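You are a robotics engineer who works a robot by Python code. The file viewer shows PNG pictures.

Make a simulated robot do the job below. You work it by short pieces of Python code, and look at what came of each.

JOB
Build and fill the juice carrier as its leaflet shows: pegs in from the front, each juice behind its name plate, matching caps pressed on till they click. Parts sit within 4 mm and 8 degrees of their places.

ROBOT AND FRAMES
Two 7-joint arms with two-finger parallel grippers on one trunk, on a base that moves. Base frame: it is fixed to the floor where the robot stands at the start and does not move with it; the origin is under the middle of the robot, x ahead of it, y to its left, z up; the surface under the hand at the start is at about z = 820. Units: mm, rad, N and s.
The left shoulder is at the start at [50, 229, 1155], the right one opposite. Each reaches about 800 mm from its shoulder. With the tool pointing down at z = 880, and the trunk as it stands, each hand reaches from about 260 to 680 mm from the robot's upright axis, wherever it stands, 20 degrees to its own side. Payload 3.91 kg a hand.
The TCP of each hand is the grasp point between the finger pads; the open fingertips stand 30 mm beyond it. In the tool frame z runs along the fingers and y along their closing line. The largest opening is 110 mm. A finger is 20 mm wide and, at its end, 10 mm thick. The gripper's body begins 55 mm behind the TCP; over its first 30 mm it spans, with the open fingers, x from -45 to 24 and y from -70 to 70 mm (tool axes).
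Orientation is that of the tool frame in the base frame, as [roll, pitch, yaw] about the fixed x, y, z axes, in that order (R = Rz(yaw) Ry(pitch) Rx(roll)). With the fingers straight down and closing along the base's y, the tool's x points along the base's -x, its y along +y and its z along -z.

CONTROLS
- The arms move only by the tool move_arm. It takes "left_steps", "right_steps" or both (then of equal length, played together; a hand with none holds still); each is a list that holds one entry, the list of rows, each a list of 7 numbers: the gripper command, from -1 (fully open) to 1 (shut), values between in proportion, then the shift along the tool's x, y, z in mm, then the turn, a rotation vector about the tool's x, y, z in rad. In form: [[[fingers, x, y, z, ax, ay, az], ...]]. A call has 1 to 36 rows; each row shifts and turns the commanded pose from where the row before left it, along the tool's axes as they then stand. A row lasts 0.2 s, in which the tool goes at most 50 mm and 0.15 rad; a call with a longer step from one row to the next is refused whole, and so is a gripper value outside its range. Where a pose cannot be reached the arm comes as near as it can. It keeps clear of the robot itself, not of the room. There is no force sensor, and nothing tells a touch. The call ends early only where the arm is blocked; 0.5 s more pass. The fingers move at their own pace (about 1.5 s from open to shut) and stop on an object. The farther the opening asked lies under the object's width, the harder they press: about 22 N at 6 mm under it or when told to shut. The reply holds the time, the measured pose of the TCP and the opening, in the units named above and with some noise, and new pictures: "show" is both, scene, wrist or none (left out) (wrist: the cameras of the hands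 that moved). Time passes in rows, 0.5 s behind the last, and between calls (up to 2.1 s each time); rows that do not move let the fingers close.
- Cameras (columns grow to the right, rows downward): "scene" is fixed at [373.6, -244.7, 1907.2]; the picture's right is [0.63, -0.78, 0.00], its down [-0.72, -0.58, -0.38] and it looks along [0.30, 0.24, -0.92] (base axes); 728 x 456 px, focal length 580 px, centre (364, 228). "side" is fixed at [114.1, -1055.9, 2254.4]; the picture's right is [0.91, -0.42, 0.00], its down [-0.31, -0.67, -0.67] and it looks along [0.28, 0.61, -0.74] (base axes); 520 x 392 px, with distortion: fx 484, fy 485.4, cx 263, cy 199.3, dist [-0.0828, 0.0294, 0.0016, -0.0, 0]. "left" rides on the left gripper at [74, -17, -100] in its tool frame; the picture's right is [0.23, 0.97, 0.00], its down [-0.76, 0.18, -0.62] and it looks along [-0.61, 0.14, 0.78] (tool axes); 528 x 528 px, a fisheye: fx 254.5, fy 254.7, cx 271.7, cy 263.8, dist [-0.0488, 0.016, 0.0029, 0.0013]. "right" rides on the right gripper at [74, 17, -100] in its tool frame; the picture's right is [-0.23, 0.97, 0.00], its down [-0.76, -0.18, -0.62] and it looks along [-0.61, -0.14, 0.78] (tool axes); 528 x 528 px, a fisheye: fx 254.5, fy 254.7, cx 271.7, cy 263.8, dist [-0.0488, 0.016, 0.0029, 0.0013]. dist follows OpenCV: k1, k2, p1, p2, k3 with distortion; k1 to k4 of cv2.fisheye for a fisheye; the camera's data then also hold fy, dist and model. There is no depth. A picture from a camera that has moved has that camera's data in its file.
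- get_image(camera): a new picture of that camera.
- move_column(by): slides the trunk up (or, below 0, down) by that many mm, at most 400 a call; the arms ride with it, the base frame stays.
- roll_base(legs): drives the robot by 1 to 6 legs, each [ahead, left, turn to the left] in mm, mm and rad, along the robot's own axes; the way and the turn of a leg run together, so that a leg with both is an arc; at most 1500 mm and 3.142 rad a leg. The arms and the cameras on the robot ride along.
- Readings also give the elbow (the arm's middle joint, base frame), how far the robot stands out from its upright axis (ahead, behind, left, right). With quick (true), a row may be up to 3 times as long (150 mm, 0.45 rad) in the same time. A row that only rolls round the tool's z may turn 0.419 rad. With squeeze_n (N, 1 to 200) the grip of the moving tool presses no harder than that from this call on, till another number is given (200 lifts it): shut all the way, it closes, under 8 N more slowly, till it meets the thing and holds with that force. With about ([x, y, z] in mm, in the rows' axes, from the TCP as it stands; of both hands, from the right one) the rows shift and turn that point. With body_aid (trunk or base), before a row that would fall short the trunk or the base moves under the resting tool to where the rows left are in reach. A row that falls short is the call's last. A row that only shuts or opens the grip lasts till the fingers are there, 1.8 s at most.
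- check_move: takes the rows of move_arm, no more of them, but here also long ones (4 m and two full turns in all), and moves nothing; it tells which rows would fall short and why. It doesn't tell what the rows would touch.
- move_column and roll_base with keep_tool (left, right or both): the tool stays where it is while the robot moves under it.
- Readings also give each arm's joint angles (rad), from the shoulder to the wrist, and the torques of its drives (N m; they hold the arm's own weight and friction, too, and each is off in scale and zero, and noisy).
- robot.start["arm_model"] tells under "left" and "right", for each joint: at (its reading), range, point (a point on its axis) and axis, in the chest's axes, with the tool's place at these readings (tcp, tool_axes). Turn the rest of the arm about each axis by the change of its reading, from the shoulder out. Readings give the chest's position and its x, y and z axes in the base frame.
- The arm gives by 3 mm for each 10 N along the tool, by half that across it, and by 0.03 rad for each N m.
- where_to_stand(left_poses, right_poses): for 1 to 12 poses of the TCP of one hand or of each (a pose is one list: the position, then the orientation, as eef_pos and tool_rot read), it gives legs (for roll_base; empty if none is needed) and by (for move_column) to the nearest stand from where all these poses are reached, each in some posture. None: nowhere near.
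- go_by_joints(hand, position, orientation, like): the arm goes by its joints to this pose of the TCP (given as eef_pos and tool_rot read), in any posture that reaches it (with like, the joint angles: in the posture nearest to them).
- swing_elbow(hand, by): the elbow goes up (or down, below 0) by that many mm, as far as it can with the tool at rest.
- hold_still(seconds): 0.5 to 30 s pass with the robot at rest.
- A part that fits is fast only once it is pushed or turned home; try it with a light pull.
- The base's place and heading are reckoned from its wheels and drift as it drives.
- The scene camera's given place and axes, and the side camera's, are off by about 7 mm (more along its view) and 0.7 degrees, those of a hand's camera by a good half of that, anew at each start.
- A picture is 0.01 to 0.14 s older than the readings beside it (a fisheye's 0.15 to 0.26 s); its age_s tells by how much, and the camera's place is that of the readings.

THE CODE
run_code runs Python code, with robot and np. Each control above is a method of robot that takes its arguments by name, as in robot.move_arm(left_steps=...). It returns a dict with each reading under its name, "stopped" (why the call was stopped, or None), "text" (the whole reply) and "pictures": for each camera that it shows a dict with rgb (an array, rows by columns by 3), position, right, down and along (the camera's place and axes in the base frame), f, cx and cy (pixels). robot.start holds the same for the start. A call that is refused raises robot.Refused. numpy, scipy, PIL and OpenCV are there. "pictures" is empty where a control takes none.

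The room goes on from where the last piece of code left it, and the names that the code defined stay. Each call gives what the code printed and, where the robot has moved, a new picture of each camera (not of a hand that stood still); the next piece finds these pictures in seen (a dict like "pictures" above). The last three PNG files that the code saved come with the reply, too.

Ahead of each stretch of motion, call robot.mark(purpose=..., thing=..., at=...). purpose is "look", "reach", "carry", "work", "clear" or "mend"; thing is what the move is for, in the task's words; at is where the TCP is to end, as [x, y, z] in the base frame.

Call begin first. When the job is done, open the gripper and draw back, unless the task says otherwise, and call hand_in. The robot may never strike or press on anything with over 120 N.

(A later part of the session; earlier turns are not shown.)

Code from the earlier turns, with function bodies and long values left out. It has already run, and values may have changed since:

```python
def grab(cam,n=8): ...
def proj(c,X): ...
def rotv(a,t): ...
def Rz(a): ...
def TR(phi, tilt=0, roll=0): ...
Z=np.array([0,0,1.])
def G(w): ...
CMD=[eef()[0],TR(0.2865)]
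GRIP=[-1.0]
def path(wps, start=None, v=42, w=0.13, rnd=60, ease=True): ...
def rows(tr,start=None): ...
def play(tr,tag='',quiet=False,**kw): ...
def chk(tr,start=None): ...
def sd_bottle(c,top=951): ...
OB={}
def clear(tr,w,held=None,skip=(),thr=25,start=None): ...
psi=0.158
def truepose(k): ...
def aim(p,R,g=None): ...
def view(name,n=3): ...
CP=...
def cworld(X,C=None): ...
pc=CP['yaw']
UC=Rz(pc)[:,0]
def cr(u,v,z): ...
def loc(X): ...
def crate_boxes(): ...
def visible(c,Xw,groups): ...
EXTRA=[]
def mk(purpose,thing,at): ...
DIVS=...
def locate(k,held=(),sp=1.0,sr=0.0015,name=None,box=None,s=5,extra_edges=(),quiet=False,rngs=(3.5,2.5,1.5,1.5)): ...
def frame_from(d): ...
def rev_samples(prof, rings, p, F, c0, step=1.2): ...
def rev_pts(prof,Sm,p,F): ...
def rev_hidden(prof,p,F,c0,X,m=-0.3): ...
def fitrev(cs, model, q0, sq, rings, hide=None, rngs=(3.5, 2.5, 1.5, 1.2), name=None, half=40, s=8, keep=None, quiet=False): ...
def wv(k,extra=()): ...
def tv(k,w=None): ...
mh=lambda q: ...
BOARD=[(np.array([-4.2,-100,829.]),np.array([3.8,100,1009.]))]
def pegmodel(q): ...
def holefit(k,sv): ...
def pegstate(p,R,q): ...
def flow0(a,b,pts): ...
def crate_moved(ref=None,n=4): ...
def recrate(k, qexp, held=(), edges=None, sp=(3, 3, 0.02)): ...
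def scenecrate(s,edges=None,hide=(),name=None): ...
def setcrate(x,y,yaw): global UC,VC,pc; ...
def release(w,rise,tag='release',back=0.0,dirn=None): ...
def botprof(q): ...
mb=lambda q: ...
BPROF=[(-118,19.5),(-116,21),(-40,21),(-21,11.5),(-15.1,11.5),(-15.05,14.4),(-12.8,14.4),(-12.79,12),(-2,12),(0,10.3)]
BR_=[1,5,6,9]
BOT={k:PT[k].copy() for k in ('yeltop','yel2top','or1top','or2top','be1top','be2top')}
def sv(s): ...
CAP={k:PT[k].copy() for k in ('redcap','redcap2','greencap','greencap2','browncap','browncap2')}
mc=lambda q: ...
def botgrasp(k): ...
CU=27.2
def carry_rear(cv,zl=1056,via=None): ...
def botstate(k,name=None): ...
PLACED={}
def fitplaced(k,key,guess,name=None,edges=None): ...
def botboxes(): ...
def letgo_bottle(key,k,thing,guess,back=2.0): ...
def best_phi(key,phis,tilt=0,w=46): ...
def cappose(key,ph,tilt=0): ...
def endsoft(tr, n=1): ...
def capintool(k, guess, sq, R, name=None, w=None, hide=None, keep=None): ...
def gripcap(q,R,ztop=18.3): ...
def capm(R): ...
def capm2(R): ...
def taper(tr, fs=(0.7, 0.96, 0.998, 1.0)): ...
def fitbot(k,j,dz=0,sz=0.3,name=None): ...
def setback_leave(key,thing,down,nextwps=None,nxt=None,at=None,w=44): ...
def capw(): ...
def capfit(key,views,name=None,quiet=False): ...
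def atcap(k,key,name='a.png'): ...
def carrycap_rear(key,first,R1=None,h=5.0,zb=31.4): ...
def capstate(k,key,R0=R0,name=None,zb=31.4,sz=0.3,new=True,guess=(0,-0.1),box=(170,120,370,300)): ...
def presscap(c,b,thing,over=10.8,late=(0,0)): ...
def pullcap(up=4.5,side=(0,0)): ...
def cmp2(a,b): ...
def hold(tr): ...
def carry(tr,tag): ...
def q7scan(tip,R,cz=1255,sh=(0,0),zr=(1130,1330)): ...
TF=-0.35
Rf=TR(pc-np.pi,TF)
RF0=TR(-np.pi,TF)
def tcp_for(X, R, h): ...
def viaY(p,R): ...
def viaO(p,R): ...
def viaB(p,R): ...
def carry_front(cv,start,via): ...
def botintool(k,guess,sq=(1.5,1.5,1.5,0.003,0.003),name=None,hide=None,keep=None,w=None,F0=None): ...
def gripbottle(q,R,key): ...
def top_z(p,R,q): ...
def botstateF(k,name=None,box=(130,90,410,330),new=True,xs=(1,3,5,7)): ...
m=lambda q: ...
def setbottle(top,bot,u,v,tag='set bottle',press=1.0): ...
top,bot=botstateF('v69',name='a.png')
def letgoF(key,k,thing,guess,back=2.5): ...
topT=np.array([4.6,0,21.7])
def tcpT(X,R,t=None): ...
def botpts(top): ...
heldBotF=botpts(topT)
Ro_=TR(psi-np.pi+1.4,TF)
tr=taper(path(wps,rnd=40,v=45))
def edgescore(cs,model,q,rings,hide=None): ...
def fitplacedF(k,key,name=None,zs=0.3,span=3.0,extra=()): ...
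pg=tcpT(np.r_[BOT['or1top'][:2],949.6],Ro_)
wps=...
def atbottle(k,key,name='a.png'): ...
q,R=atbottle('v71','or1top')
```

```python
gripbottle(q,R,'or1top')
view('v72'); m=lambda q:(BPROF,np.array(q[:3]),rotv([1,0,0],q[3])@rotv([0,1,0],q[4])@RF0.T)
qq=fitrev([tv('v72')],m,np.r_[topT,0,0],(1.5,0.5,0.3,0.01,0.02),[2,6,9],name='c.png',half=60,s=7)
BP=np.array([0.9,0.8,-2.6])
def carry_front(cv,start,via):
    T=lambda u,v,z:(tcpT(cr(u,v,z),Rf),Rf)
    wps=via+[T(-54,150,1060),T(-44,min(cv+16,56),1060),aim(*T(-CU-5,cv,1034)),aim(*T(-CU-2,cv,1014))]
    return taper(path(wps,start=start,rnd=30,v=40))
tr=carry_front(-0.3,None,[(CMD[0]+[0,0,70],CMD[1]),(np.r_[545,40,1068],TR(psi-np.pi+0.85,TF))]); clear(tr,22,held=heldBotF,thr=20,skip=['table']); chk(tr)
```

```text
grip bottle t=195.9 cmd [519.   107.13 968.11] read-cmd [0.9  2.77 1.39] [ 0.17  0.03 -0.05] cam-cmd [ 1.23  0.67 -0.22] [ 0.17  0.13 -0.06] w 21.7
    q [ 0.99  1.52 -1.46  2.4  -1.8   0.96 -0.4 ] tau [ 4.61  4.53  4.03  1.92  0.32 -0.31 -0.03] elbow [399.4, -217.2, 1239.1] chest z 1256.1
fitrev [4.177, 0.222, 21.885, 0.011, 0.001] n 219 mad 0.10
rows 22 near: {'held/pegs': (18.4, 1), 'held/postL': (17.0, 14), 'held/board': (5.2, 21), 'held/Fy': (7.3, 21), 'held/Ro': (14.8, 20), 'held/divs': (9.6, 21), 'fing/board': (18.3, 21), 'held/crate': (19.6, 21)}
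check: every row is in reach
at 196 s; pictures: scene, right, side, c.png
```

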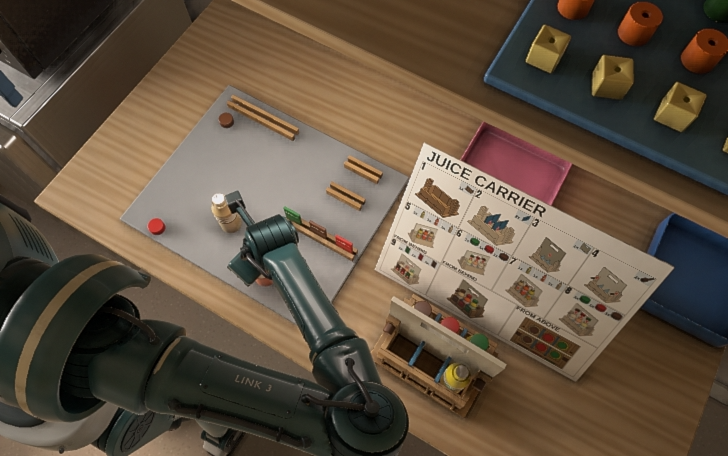

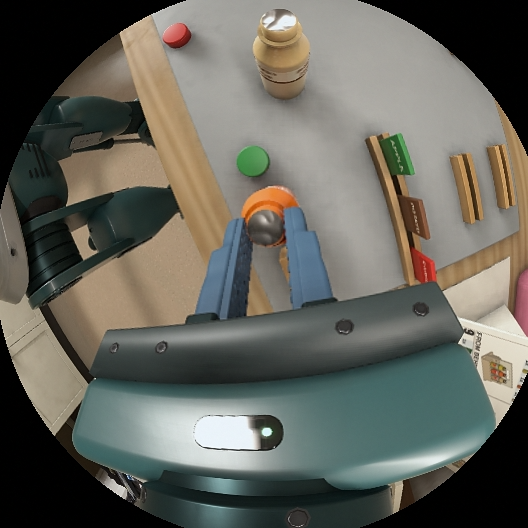

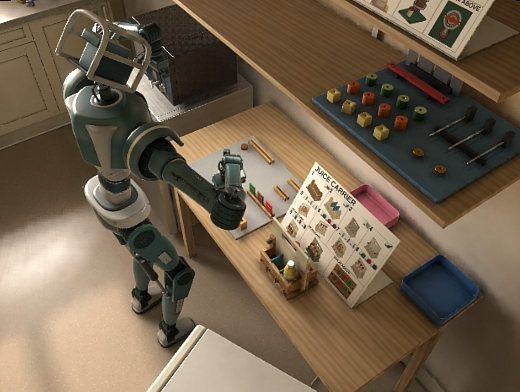

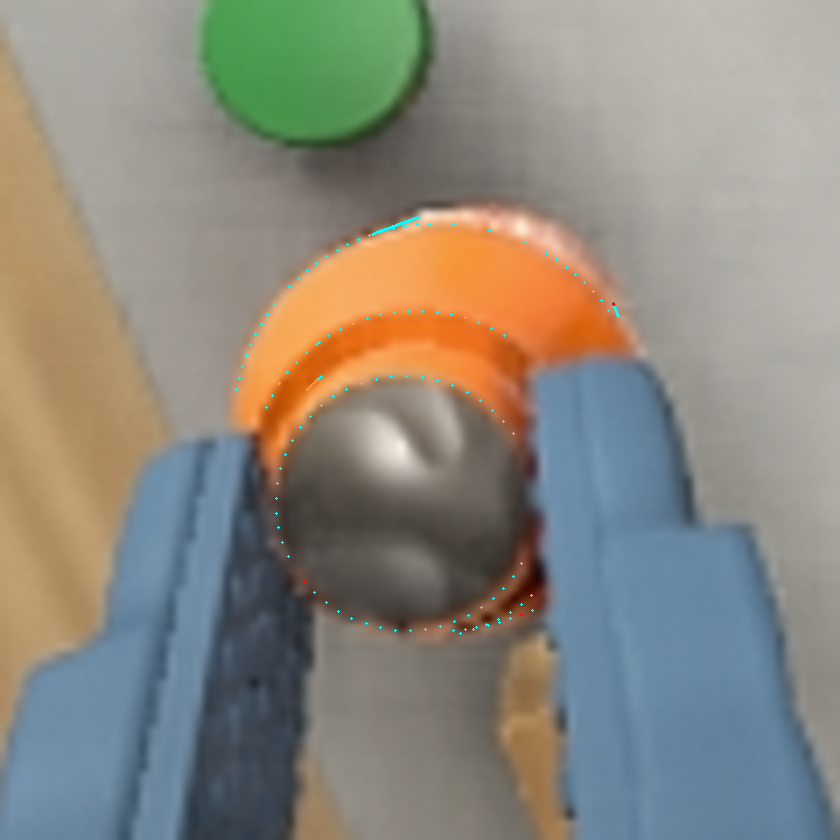

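```python
mk('carry','carrot juice bottle',tcpT(cr(-CU,-0.3,946.8),Rf)); carry(tr,'carry carrot')
def botstateF(k,name=None,box=(130,90,410,330),new=True,z0=None):
    if new: view(k)
    hB=[(P.min(0),P.max(0)) for P in [heldBotF[i*16:(i+2)*16] for i in range(7)]]
    p,R=locate(k,hB,extra_edges=DIVS+BOARD,name='b.png' if name and new else None,box=box,s=4)
    m=lambda q:(BPROF,np.array(q[:3]),rotv([1,0,0],q[3])@rotv([0,1,0],q[4])@RF0.T)
    c,g=tv(k); fr=(R.T@(np.array([CP['x'],CP['y'],0])-p),R.T@Rz(CP['yaw'])); cs=[(c,g+[(fr,BOARD,1.0)])]
    C=[np.r_[x,0,z0 or topT[2],0,l] for x in np.arange(1,8,0.5) for l in (-0.03,-0.015,0,0.015,0.03)]
    q0=C[int(np.argmax([edgescore(cs,m,q,[2,6,9]) for q in C]))]
    q=fitrev(cs,m,q0,(1.5,0.5,0.4,0.005,0.02),[2,6,9],name=name,half=60,s=7,rngs=(1.5,1.2,1.2)); prof,a,F=m(q)
    top=loc(p+R@a); bot=loc(p+R@(a-118*F[:,2])); print('top',top,'bottom',bot); return top,bot
top,bot=botstateF('v73',name='a.png',z0=22.0)
```

```text
carry carrot t=200.4 cmd [ 567.24 -224.65 1035.41] read-cmd [ 0.16  1.25 -1.51] [-0.11  0.16 -0.31] cam-cmd [-0.71  1.6  -1.96] [-0.09  0.03 -0.21] w 21.7
    q [ 1.27  2.17 -1.58  1.96 -1.49  0.92 -0.06] tau [-1.81  3.99  6.06 -0.27  0.13 -0.51  0.02] elbow [216.2, -232.1, 1303.0] chest z 1255.5
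locate v73 n 614 mad 0.32 corr [ 0.72 -0.92 -0.56] [-0.04  0.16 -0.01] tool in crate [ -41.64   -0.6  1033.55]
fitrev [4.209, -0.062, 22.204, 0.007, -0.002] n 209 mad 0.15
top [ -30.16   -0.63 1014.09] bottom [-30.86  -0.07 896.09]
at 200 s; pictures: scene, right, side, b.png, a.png
```

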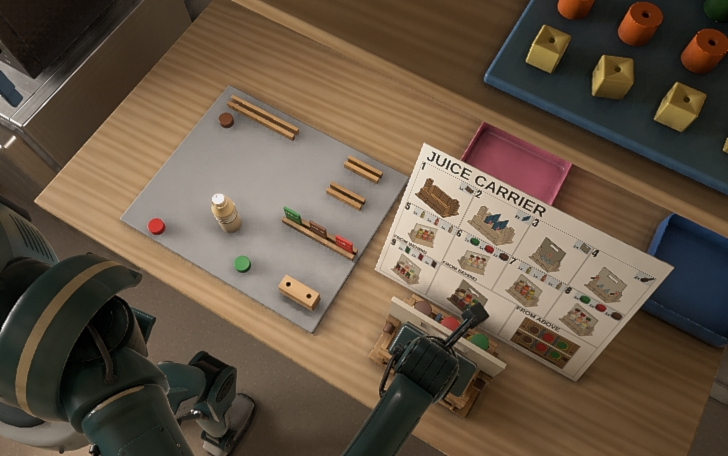

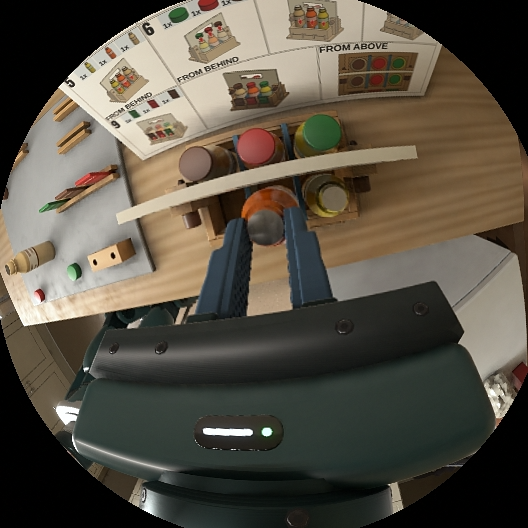

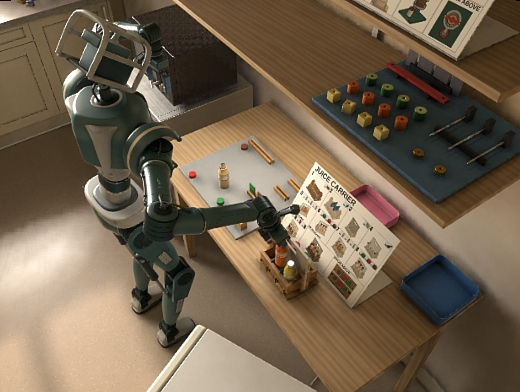

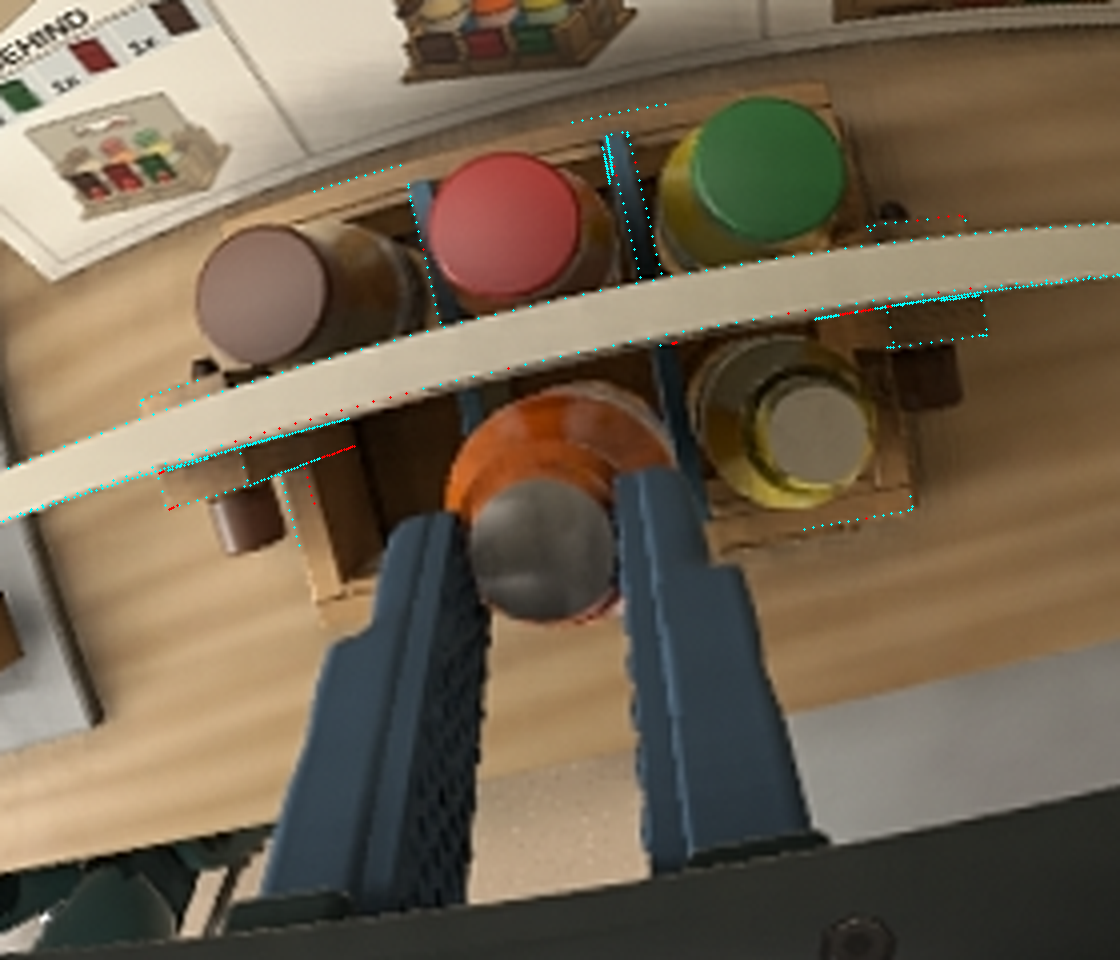

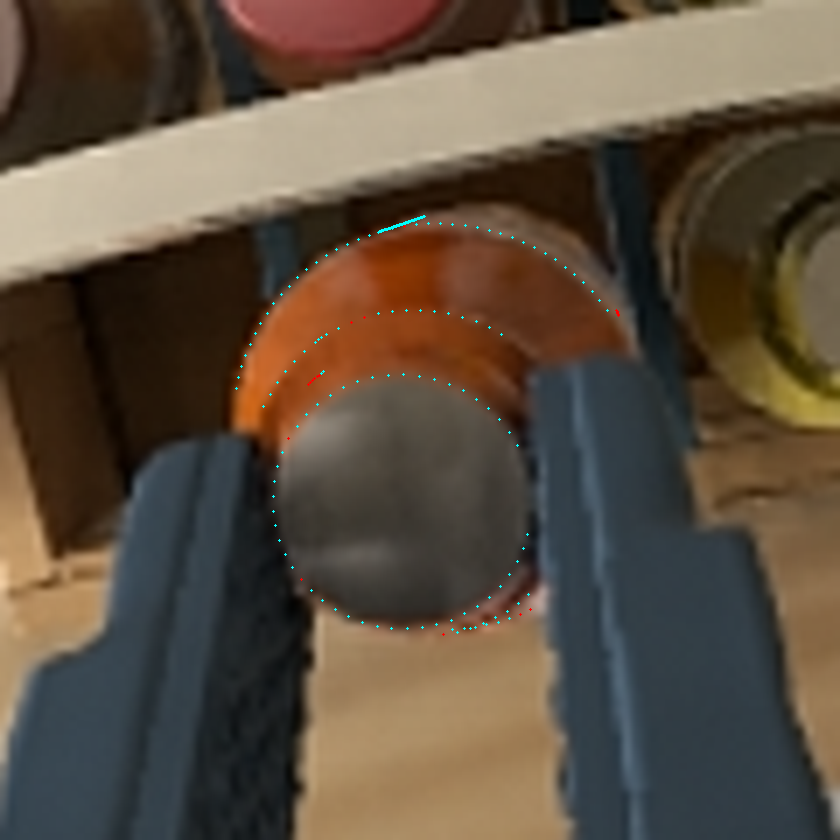

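```python
bot[2]=894.9
setbottle(top,bot,-26.9,-1.0,press=0.7)
top,bot=botstateF('v74',name='a.png',z0=22.0)
```

```text
shift 3.749119885925765 -0.7641154781284527 down 66.9281108014663
set bottle t=202.3 cmd [ 571.05 -224.95  968.48] read-cmd [0.75 2.75 1.52] [-0.2   0.03 -0.35] cam-cmd [-0.73  1.88  1.13] [-0.16 -0.01 -0.23] w 21.7
    q [ 1.25  2.08 -1.76  1.9  -1.57  0.72 -0.02] tau [-1.22  4.18  5.34  0.04  0.22 -0.41  0.01] elbow [244.9, -236.4, 1292.5] chest z 1253.8
locate v74 n 346 mad 0.28 corr [ 0.79 -0.85 -2.51] [-0.01  0.13 -0.06] tool in crate [-37.21  -0.56 967.28]
fitrev [4.032, -0.077, 22.358, 0.007, -0.006] n 120 mad 0.17
top [-25.8   -0.61 947.63] bottom [-26.76  -0.13 829.63]
at 202 s; pictures: scene, right, side, b.png, a.png
```

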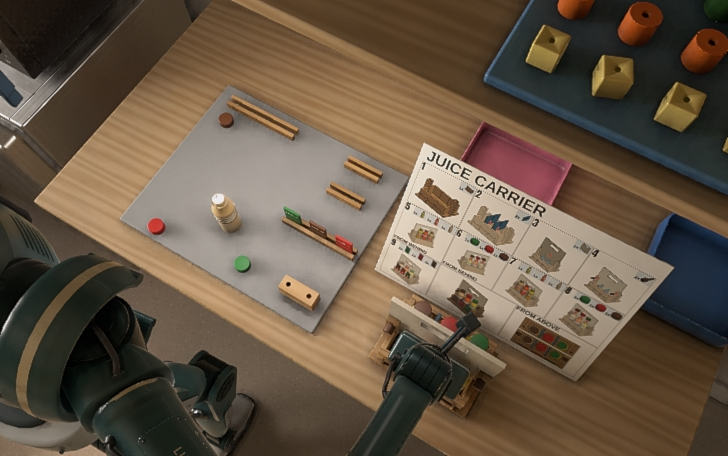

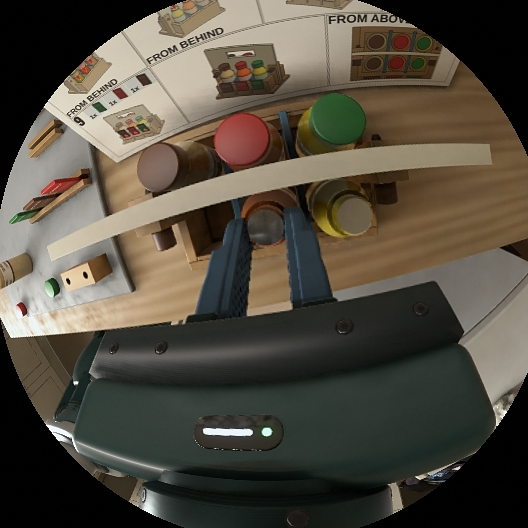

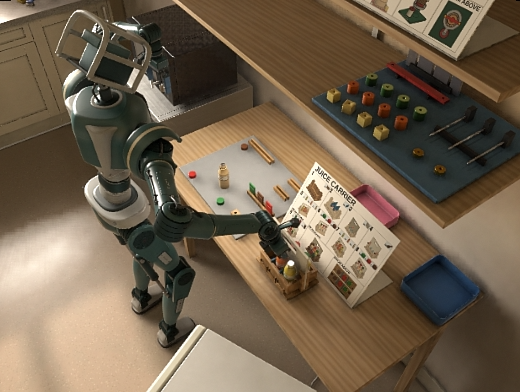

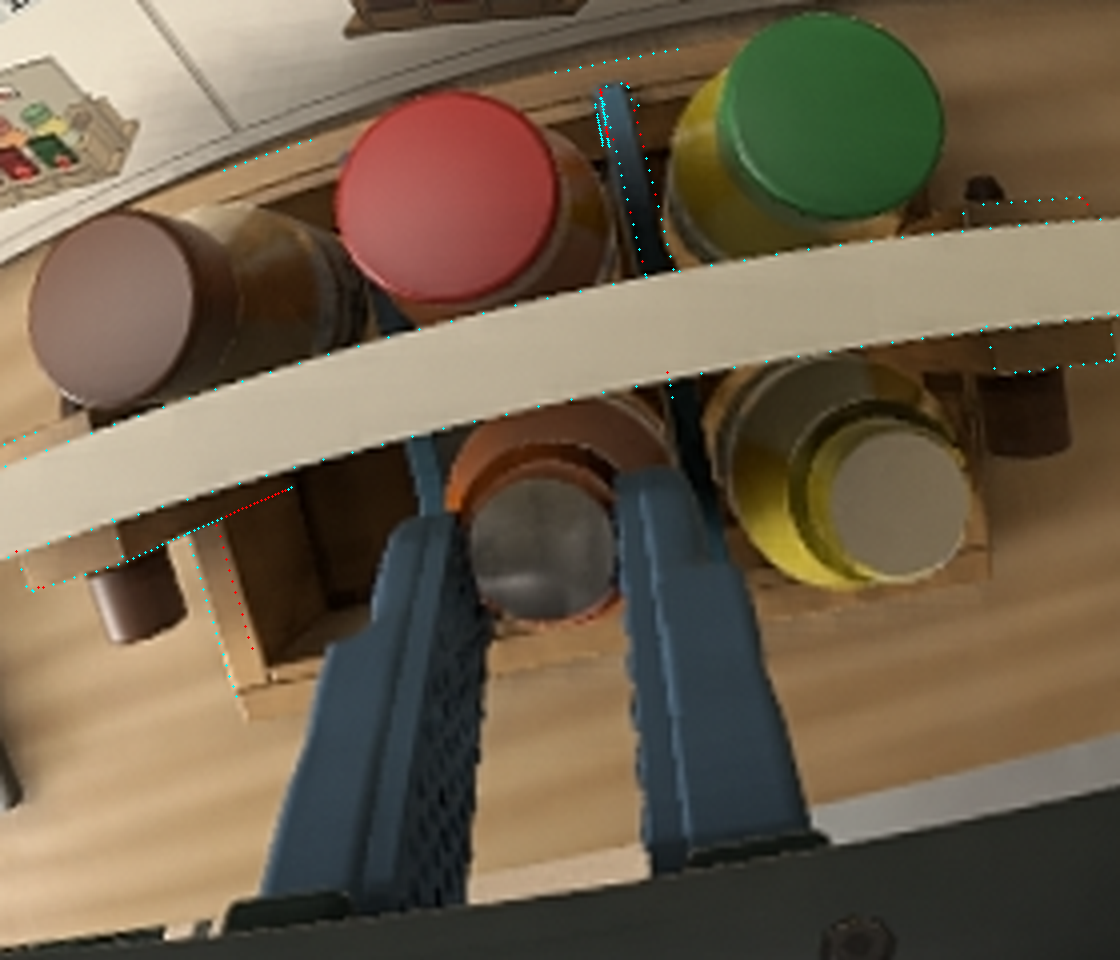

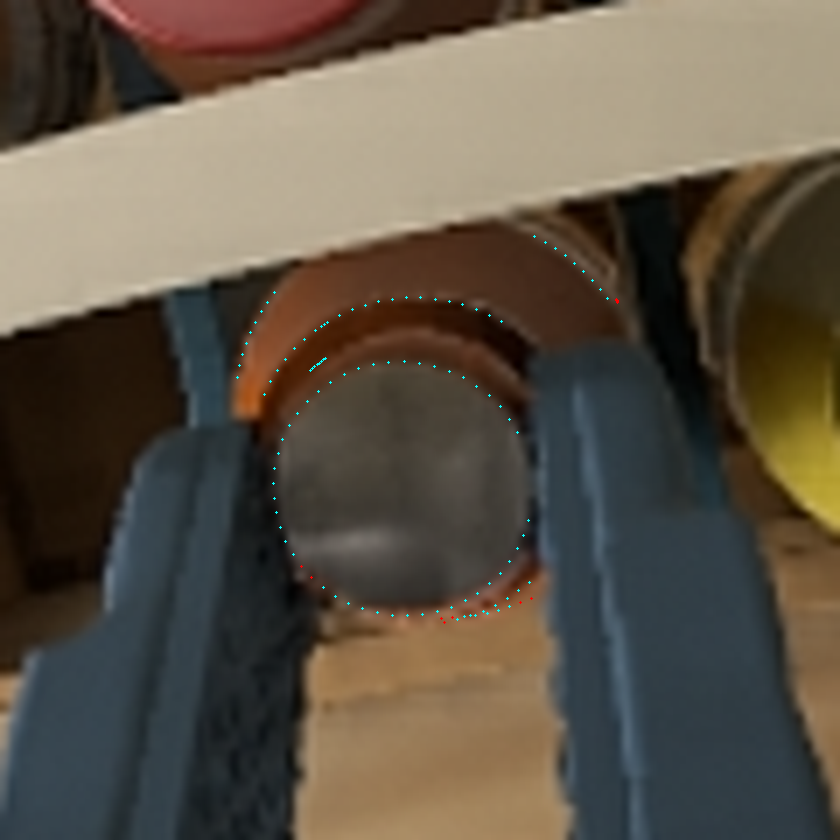

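```python
letgoF('Fo','v75','carrot juice bottle',0.5*(top+bot),back=1.5)
BP=np.array([1.3,1.5,0.0]); Rb_=TR(psi-np.pi+1.2,TF); pg=tcpT(np.r_[BOT['be1top'][:2],949.6],Rb_)
wps=[(CMD[0]+cr(-8,40,12)-cr(0,0,0),Rf,G(38)),(tcpT(cr(-40,170,992),Rf),TR(pc-np.pi+0.25,TF),G(38)),aim(pg+[3,-10,48],Rb_),aim(pg,Rb_)]
tr=taper(path(wps,rnd=40,v=45)); clear(tr,38,thr=30); chk(tr)
mk('reach','potato juice bottle',pg); play(tr,'to potato bottle')
q,R=atbottle('v76','be1top',name='c.png')
```

```text
locate v75 n 681 mad 0.34 corr [ 1.26 -0.66 -2.19] [-0.05  0.21  0.01] tool in crate [-40.03  -0.24 997.77]
Fy fitrev [-29.015, -52.611, 946.712] n 199 mad 0.24
Fo fitrev [-26.993, -1.015, 946.907] n 369 mad 0.21
rows 17 near: {'fing/board': (19.8, 0), 'fing/Fo': (23.1, 0), 'fing/be1top': (4.0, 16)}
check: every row is in reach
to potato bottle t=207.5 cmd [553.42 236.   968.41] read-cmd [2.48 2.5  0.29] [-0.32  0.16 -0.03] cam-cmd [ 2.43  2.27 -0.45] [-0.17  0.02 -0.13] w 37.5
    q [ 1.21  1.   -1.58  2.26 -2.    1.12  0.23] tau [ 9.69  1.7   5.01  2.18  0.13 -0.34  0.  ] elbow [520.1, -123.7, 1188.7] chest z 1254.0
fitrev [3.599, 0.23, 22.048] n 303 mad 0.18
expected [ 3.6  -0.99 21.33] wanted [ 4.6  0.  21.7]
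at 208 s; pictures: scene, right, side, a.png, c.png
```

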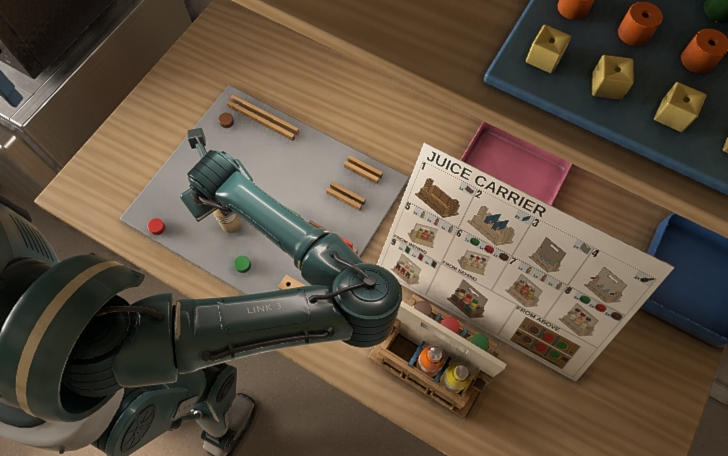

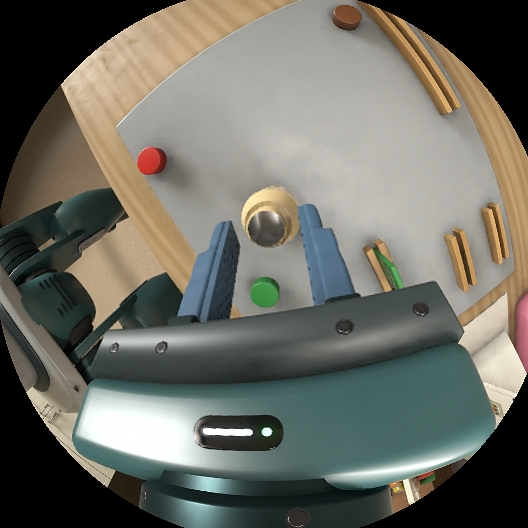

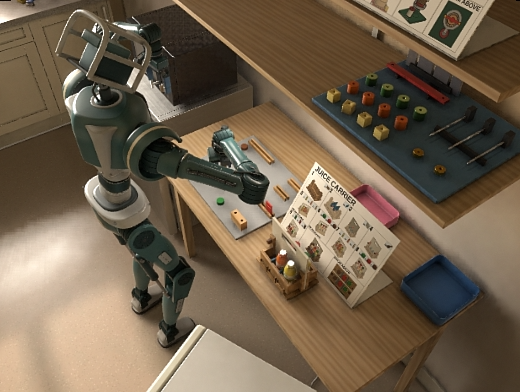

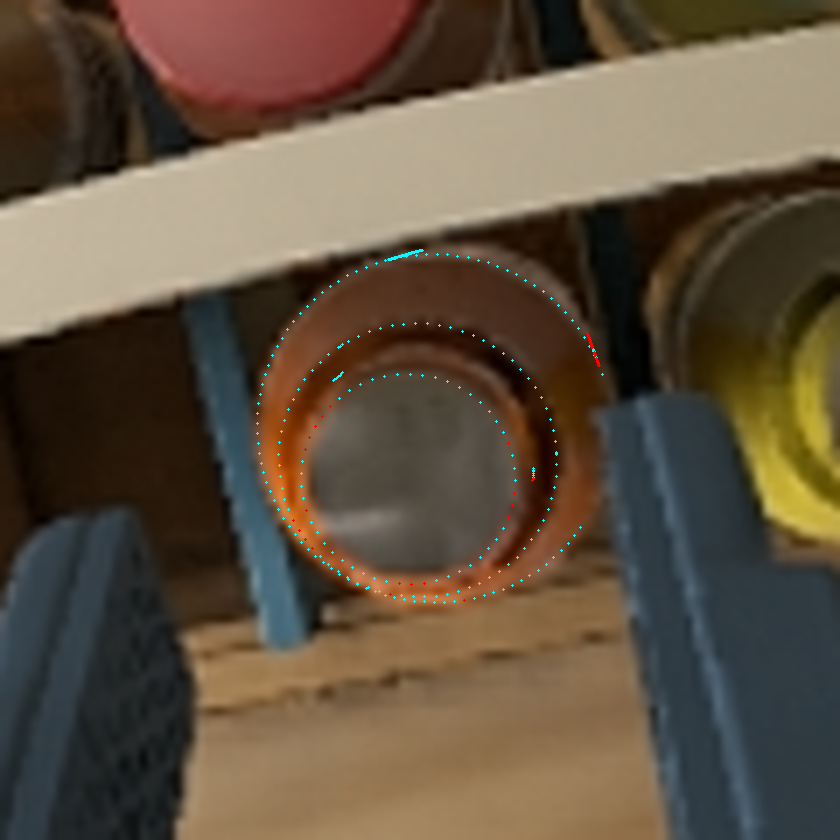

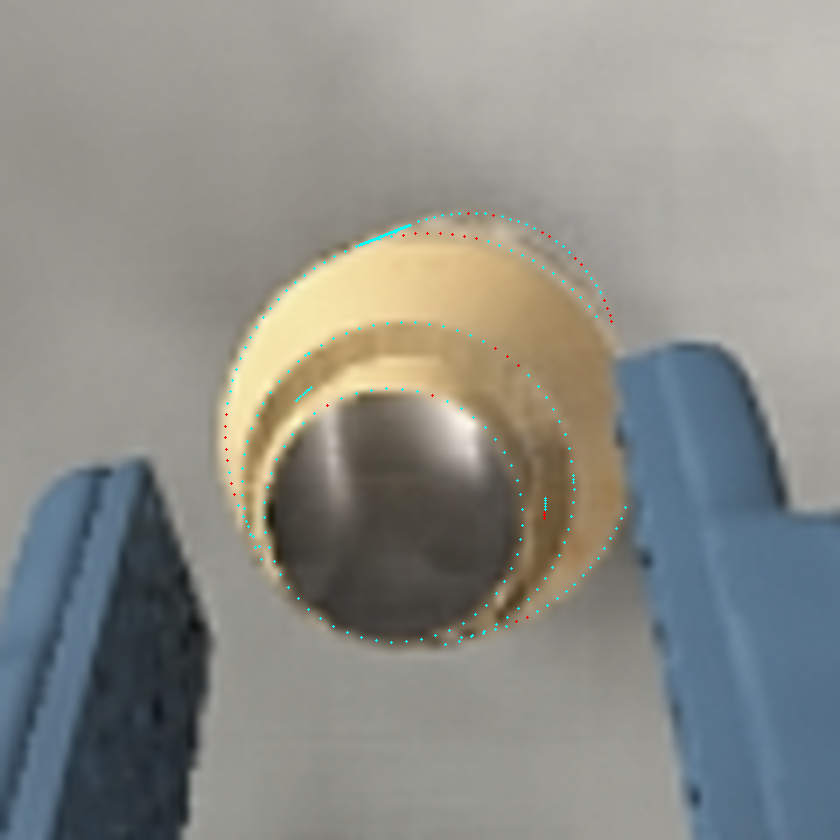

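```python
gripbottle(q,R,'be1top')
BP=np.array([0.3,0.8,-2.6])
T=lambda u,v,z:(tcpT(cr(u,v,z),Rf),Rf)
wps=[(CMD[0]+[1,-2,60],CMD[1]),(np.r_[560,110,1065],TR(psi-np.pi+0.8,TF)),T(-54,150,1060),T(-41,54,1060),aim(*T(-CU-4,52.2,1034)),aim(*T(-CU-1.5,52.2,1014))]
tr=taper(path(wps,rnd=28,v=40)); clear(tr,22,held=heldBotF,thr=20,skip=['table']); chk(tr)
print([np.round(loc(t[0]+t[1]@topT),0).tolist() for t in tr[-10:]])
```

```text
grip bottle t=208.4 cmd [553.56 235.13 967.74] read-cmd [1.94 2.37 1.26] [-0.21  0.13 -0.03] cam-cmd [ 2.9   1.5  -0.69] [-0.09  0.11 -0.12] w 21.4
    q [ 1.21  1.   -1.58  2.26 -2.    1.11  0.23] tau [ 9.61  1.88  4.65  1.66  0.14 -0.25 -0.04] elbow [521.8, -120.0, 1189.1] chest z 1254.0
rows 20 near: {'held/postL': (1.5, 15), 'held/board': (4.1, 19), 'held/Fo': (9.5, 17), 'held/Rb': (13.1, 18), 'held/divs': (9.7, 18), 'fing/board': (17.3, 19), 'held/crate': (19.6, 19)}
check: right hand would fall short: row 8 (row 8: joint 4 at its end (1 is at the shoulder); short by 19.0 mm and 0.087 rad; another posture of the arm reaches the last pose; with body_aid the robot looks for a place from which the rows are in reach)
[[-43.0, 189.0, 1057.0], [-50.0, 161.0, 1059.0], [-51.0, 127.0, 1060.0], [-46.0, 90.0, 1060.0], [-41.0, 60.0, 1057.0], [-31.0, 52.0, 1032.0], [-30.0, 51.0, 1021.0], [-29.0, 51.0, 1017.0], [-29.0, 51.0, 1017.0], [-29.0, 51.0, 1017.0]]
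at 208 s; pictures: scene, right, side
```

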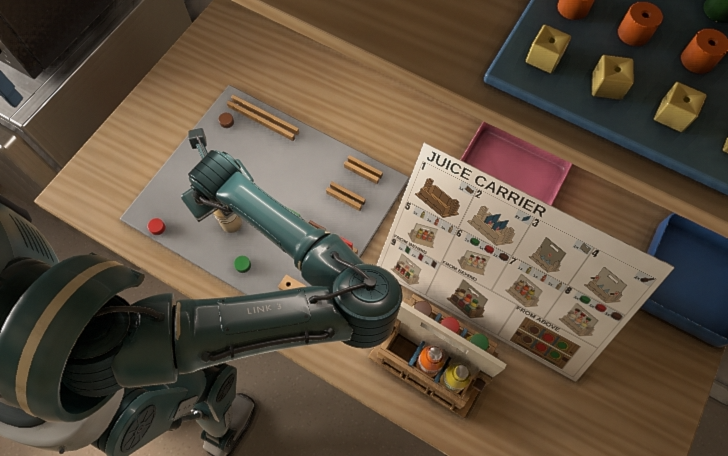

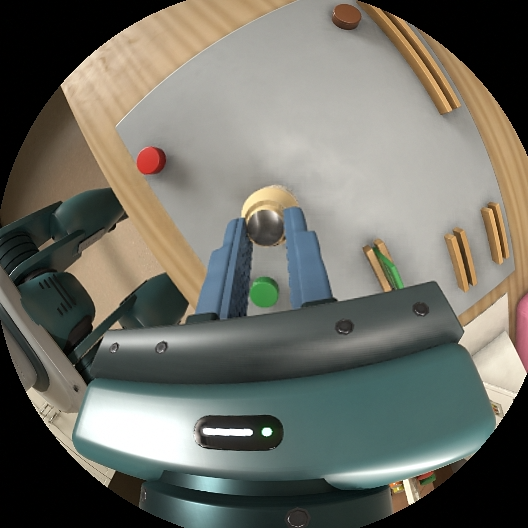

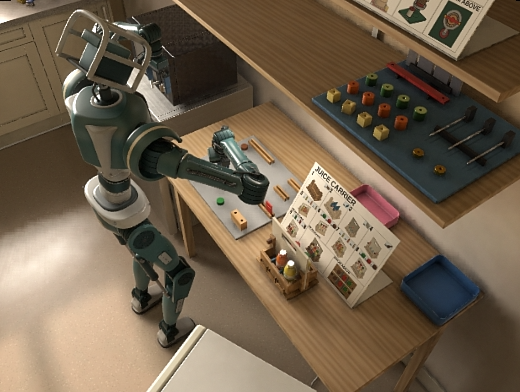

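```python
def okpath(tr,start=None):
    t2=([] if start is None else [(start[0],start[1],GRIP[0])])+tr
    if len(t2)>36: t2=[t2[int(i)] for i in np.linspace(0,len(t2)-1,36)]
    txt=robot.check_move(right_steps=[rows(t2)])['text']; print('check:',txt); return 'every row is in reach' in txt
wps=[(CMD[0]+[4,-4,55],CMD[1]),(np.r_[590,100,1062],TR(psi-np.pi+0.95,TF)),(tcpT(cr(-50,150,1060),Rf),TR(pc-np.pi+0.25,TF)),T(-41,54,1060),aim(*T(-CU-4,52.2,1034)),aim(*T(-CU-1.5,52.2,1014))]
tr=taper(path(wps,rnd=28,v=40)); clear(tr,22,held=heldBotF,thr=20,skip=['table'])
if okpath(tr):
    mk('carry','potato juice bottle',tcpT(cr(-CU,52.6,946.8),Rf)); carry(tr,'carry potato')
    top,bot=botstateF('v77',name='a.png',z0=22.0)
```

```text
rows 19 near: {'held/postL': (1.6, 14), 'held/board': (4.1, 18), 'held/Fo': (9.5, 16), 'held/Rb': (13.1, 17), 'held/divs': (9.7, 17), 'fing/board': (17.3, 18), 'held/crate': (19.6, 18)}
check: every row is in reach
carry potato t=212.3 cmd [ 561.9  -172.49 1035.41] read-cmd [ 1.2   1.29 -0.21] [ 0.06 -0.22 -0.32] cam-cmd [ 1.    1.56 -0.49] [ 0.13 -0.09 -0.29] w 21.4
    q [ 1.36  2.18 -1.61  2.14 -1.64  0.97  0.15] tau [-1.61  1.77  5.81 -0.18  0.1  -0.48  0.02] elbow [210.1, -231.1, 1288.2] chest z 1254.2
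locate v77 n 632 mad 0.33 corr [ 0.19 -0.58 -1.53] [-0.05  0.17  0.06] tool in crate [ -39.7    52.34 1033.8 ]
fitrev [4.317, -0.101, 21.866, 0.002, 0.01] n 211 mad 0.12
top [ -28.14   52.41 1014.74] bottom [-26.91  52.67 896.75]
at 212 s; pictures: scene, right, side, b.png, a.png
```

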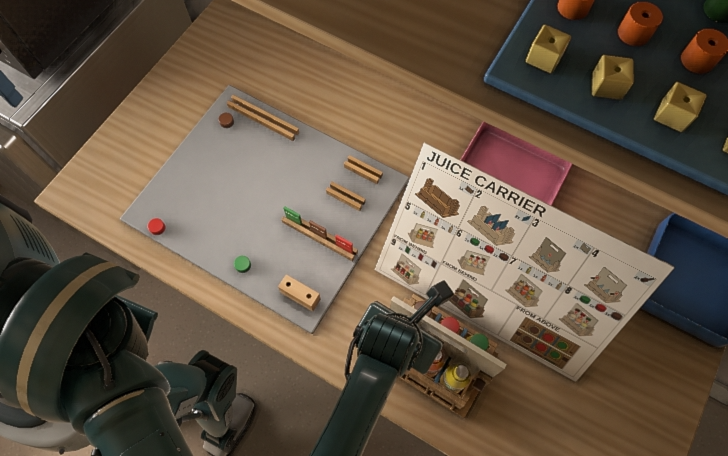

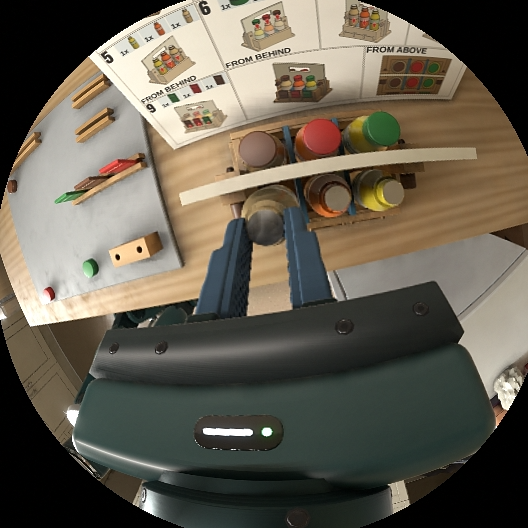

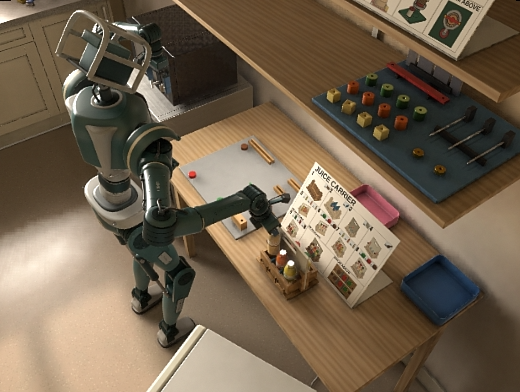

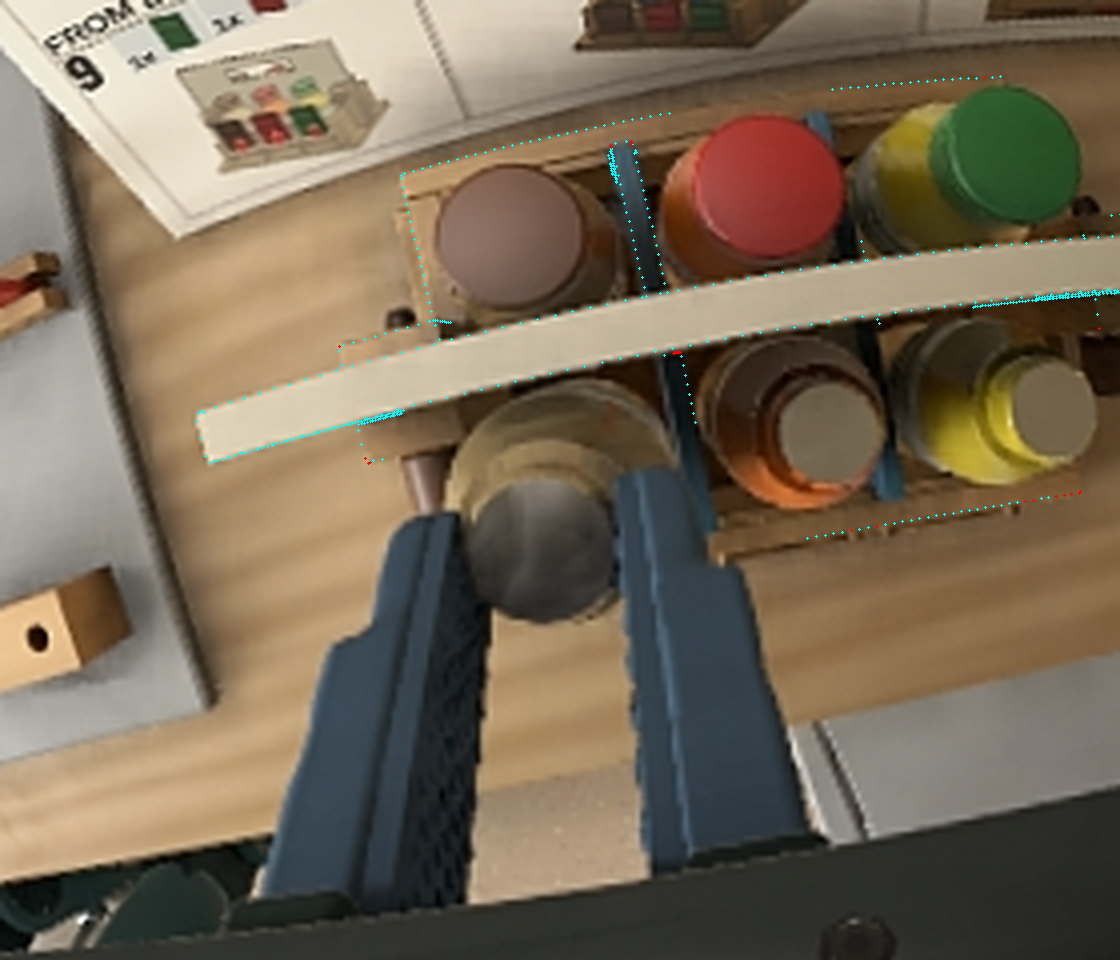

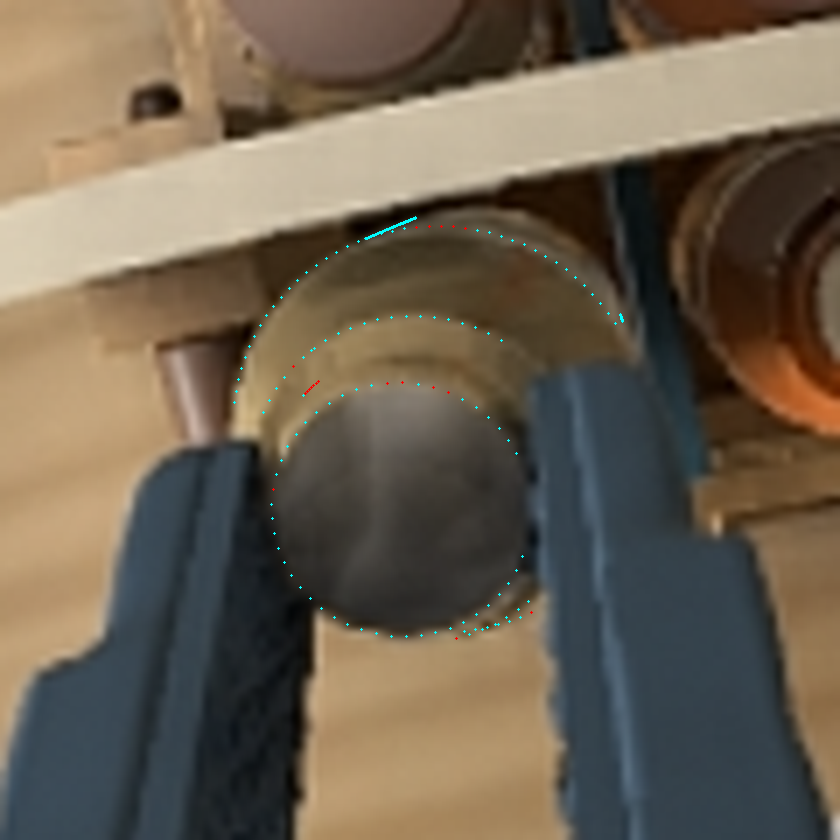

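```python
bot[2]=895.9
setbottle(top,bot,-27.3,52.0,press=0.7)
top,bot=botstateF('v78',name='a.png',z0=22.0)
for key,ks in [('greencap',['v71','v72','v76']),('redcap',['v67','v71','v76']),('browncap',['v61','v63','v67','v76'])]:
    for k in ks:
        c0=CAP[key].copy(); cs=[wv(k)]; m=capw(); g=np.arange(-4,4.1,1); C=[np.r_[c0[0]+a,c0[1]+b,831.5,15.5,13.6,15.1,14.4] for a in g for b in g]
        q0=C[int(np.argmax([edgescore(cs,m,q,[0,2]) for q in C]))]; print(key,k,end=' ')
        fitrev(cs,m,q0,[3,3,0.2,0.05,0.2,0.2,0.2],[0,2],rngs=(1.5,1.2,1.2))
```

```text
shift -0.018187260397436233 -0.5930096640838656 down 67.9281108014663
set bottle t=214.2 cmd [ 561.96 -173.08  967.48] read-cmd [0.64 1.88 1.42] [ 0.15 -0.1  -0.34] cam-cmd [-0.08  1.07  0.16] [ 0.19 -0.08 -0.29] w 21.4
    q [ 1.36  2.1  -1.84  2.08 -1.78  0.78  0.21] tau [-1.45  1.79  4.58  0.45  0.03 -0.32  0.01] elbow [232.5, -234.2, 1277.3] chest z 1254.1
locate v78 n 500 mad 0.33 corr [ 0.26 -0.16 -1.9 ] [-0.04  0.28  0.03] tool in crate [-40.37  52.3  966.92]
fitrev [4.077, -0.157, 22.173, 0.003, 0.008] n 207 mad 0.14
top [-28.98  52.45 947.46] bottom [-28.38  53.12 829.46]
greencap v71 fitrev [507.812, 169.746, 831.515, 15.511, 13.6, 15.099, 14.466] n 133 mad 0.17
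greencap v72 fitrev [508.432, 169.68, 831.517, 15.506, 13.6, 15.117, 14.578] n 134 mad 0.19
greencap v76 fitrev [509.136, 169.865, 831.5, 15.489, 13.6, 15.104, 14.558] n 85 mad 0.21
redcap v67 fitrev [456.764, 355.718, 831.498, 15.502, 13.6, 15.091, 14.341] n 43 mad 0.11
redcap v71 fitrev [456.829, 356.018, 831.47, 15.476, 13.6, 14.999, 14.383] n 129 mad 0.15
redcap v76 fitrev [458.221, 355.744, 831.455, 15.457, 13.6, 14.864, 14.567] n 141 mad 0.26
browncap v61 fitrev [722.246, 422.916, 831.646, 15.552, 13.6, 15.346, 14.471] n 133 mad 0.20
browncap v63 fitrev [722.86, 423.435, 831.681, 15.564, 13.6, 15.439, 14.446] n 133 mad 0.24
browncap v67 fitrev [721.593, 422.776, 831.504, 15.481, 13.6, 15.063, 14.817] n 142 mad 0.15
browncap v76 fitrev [721.958, 422.888, 831.481, 15.475, 13.6, 14.919, 14.63] n 86 mad 0.20
at 214 s; pictures: scene, right, side, b.png, a.png
```

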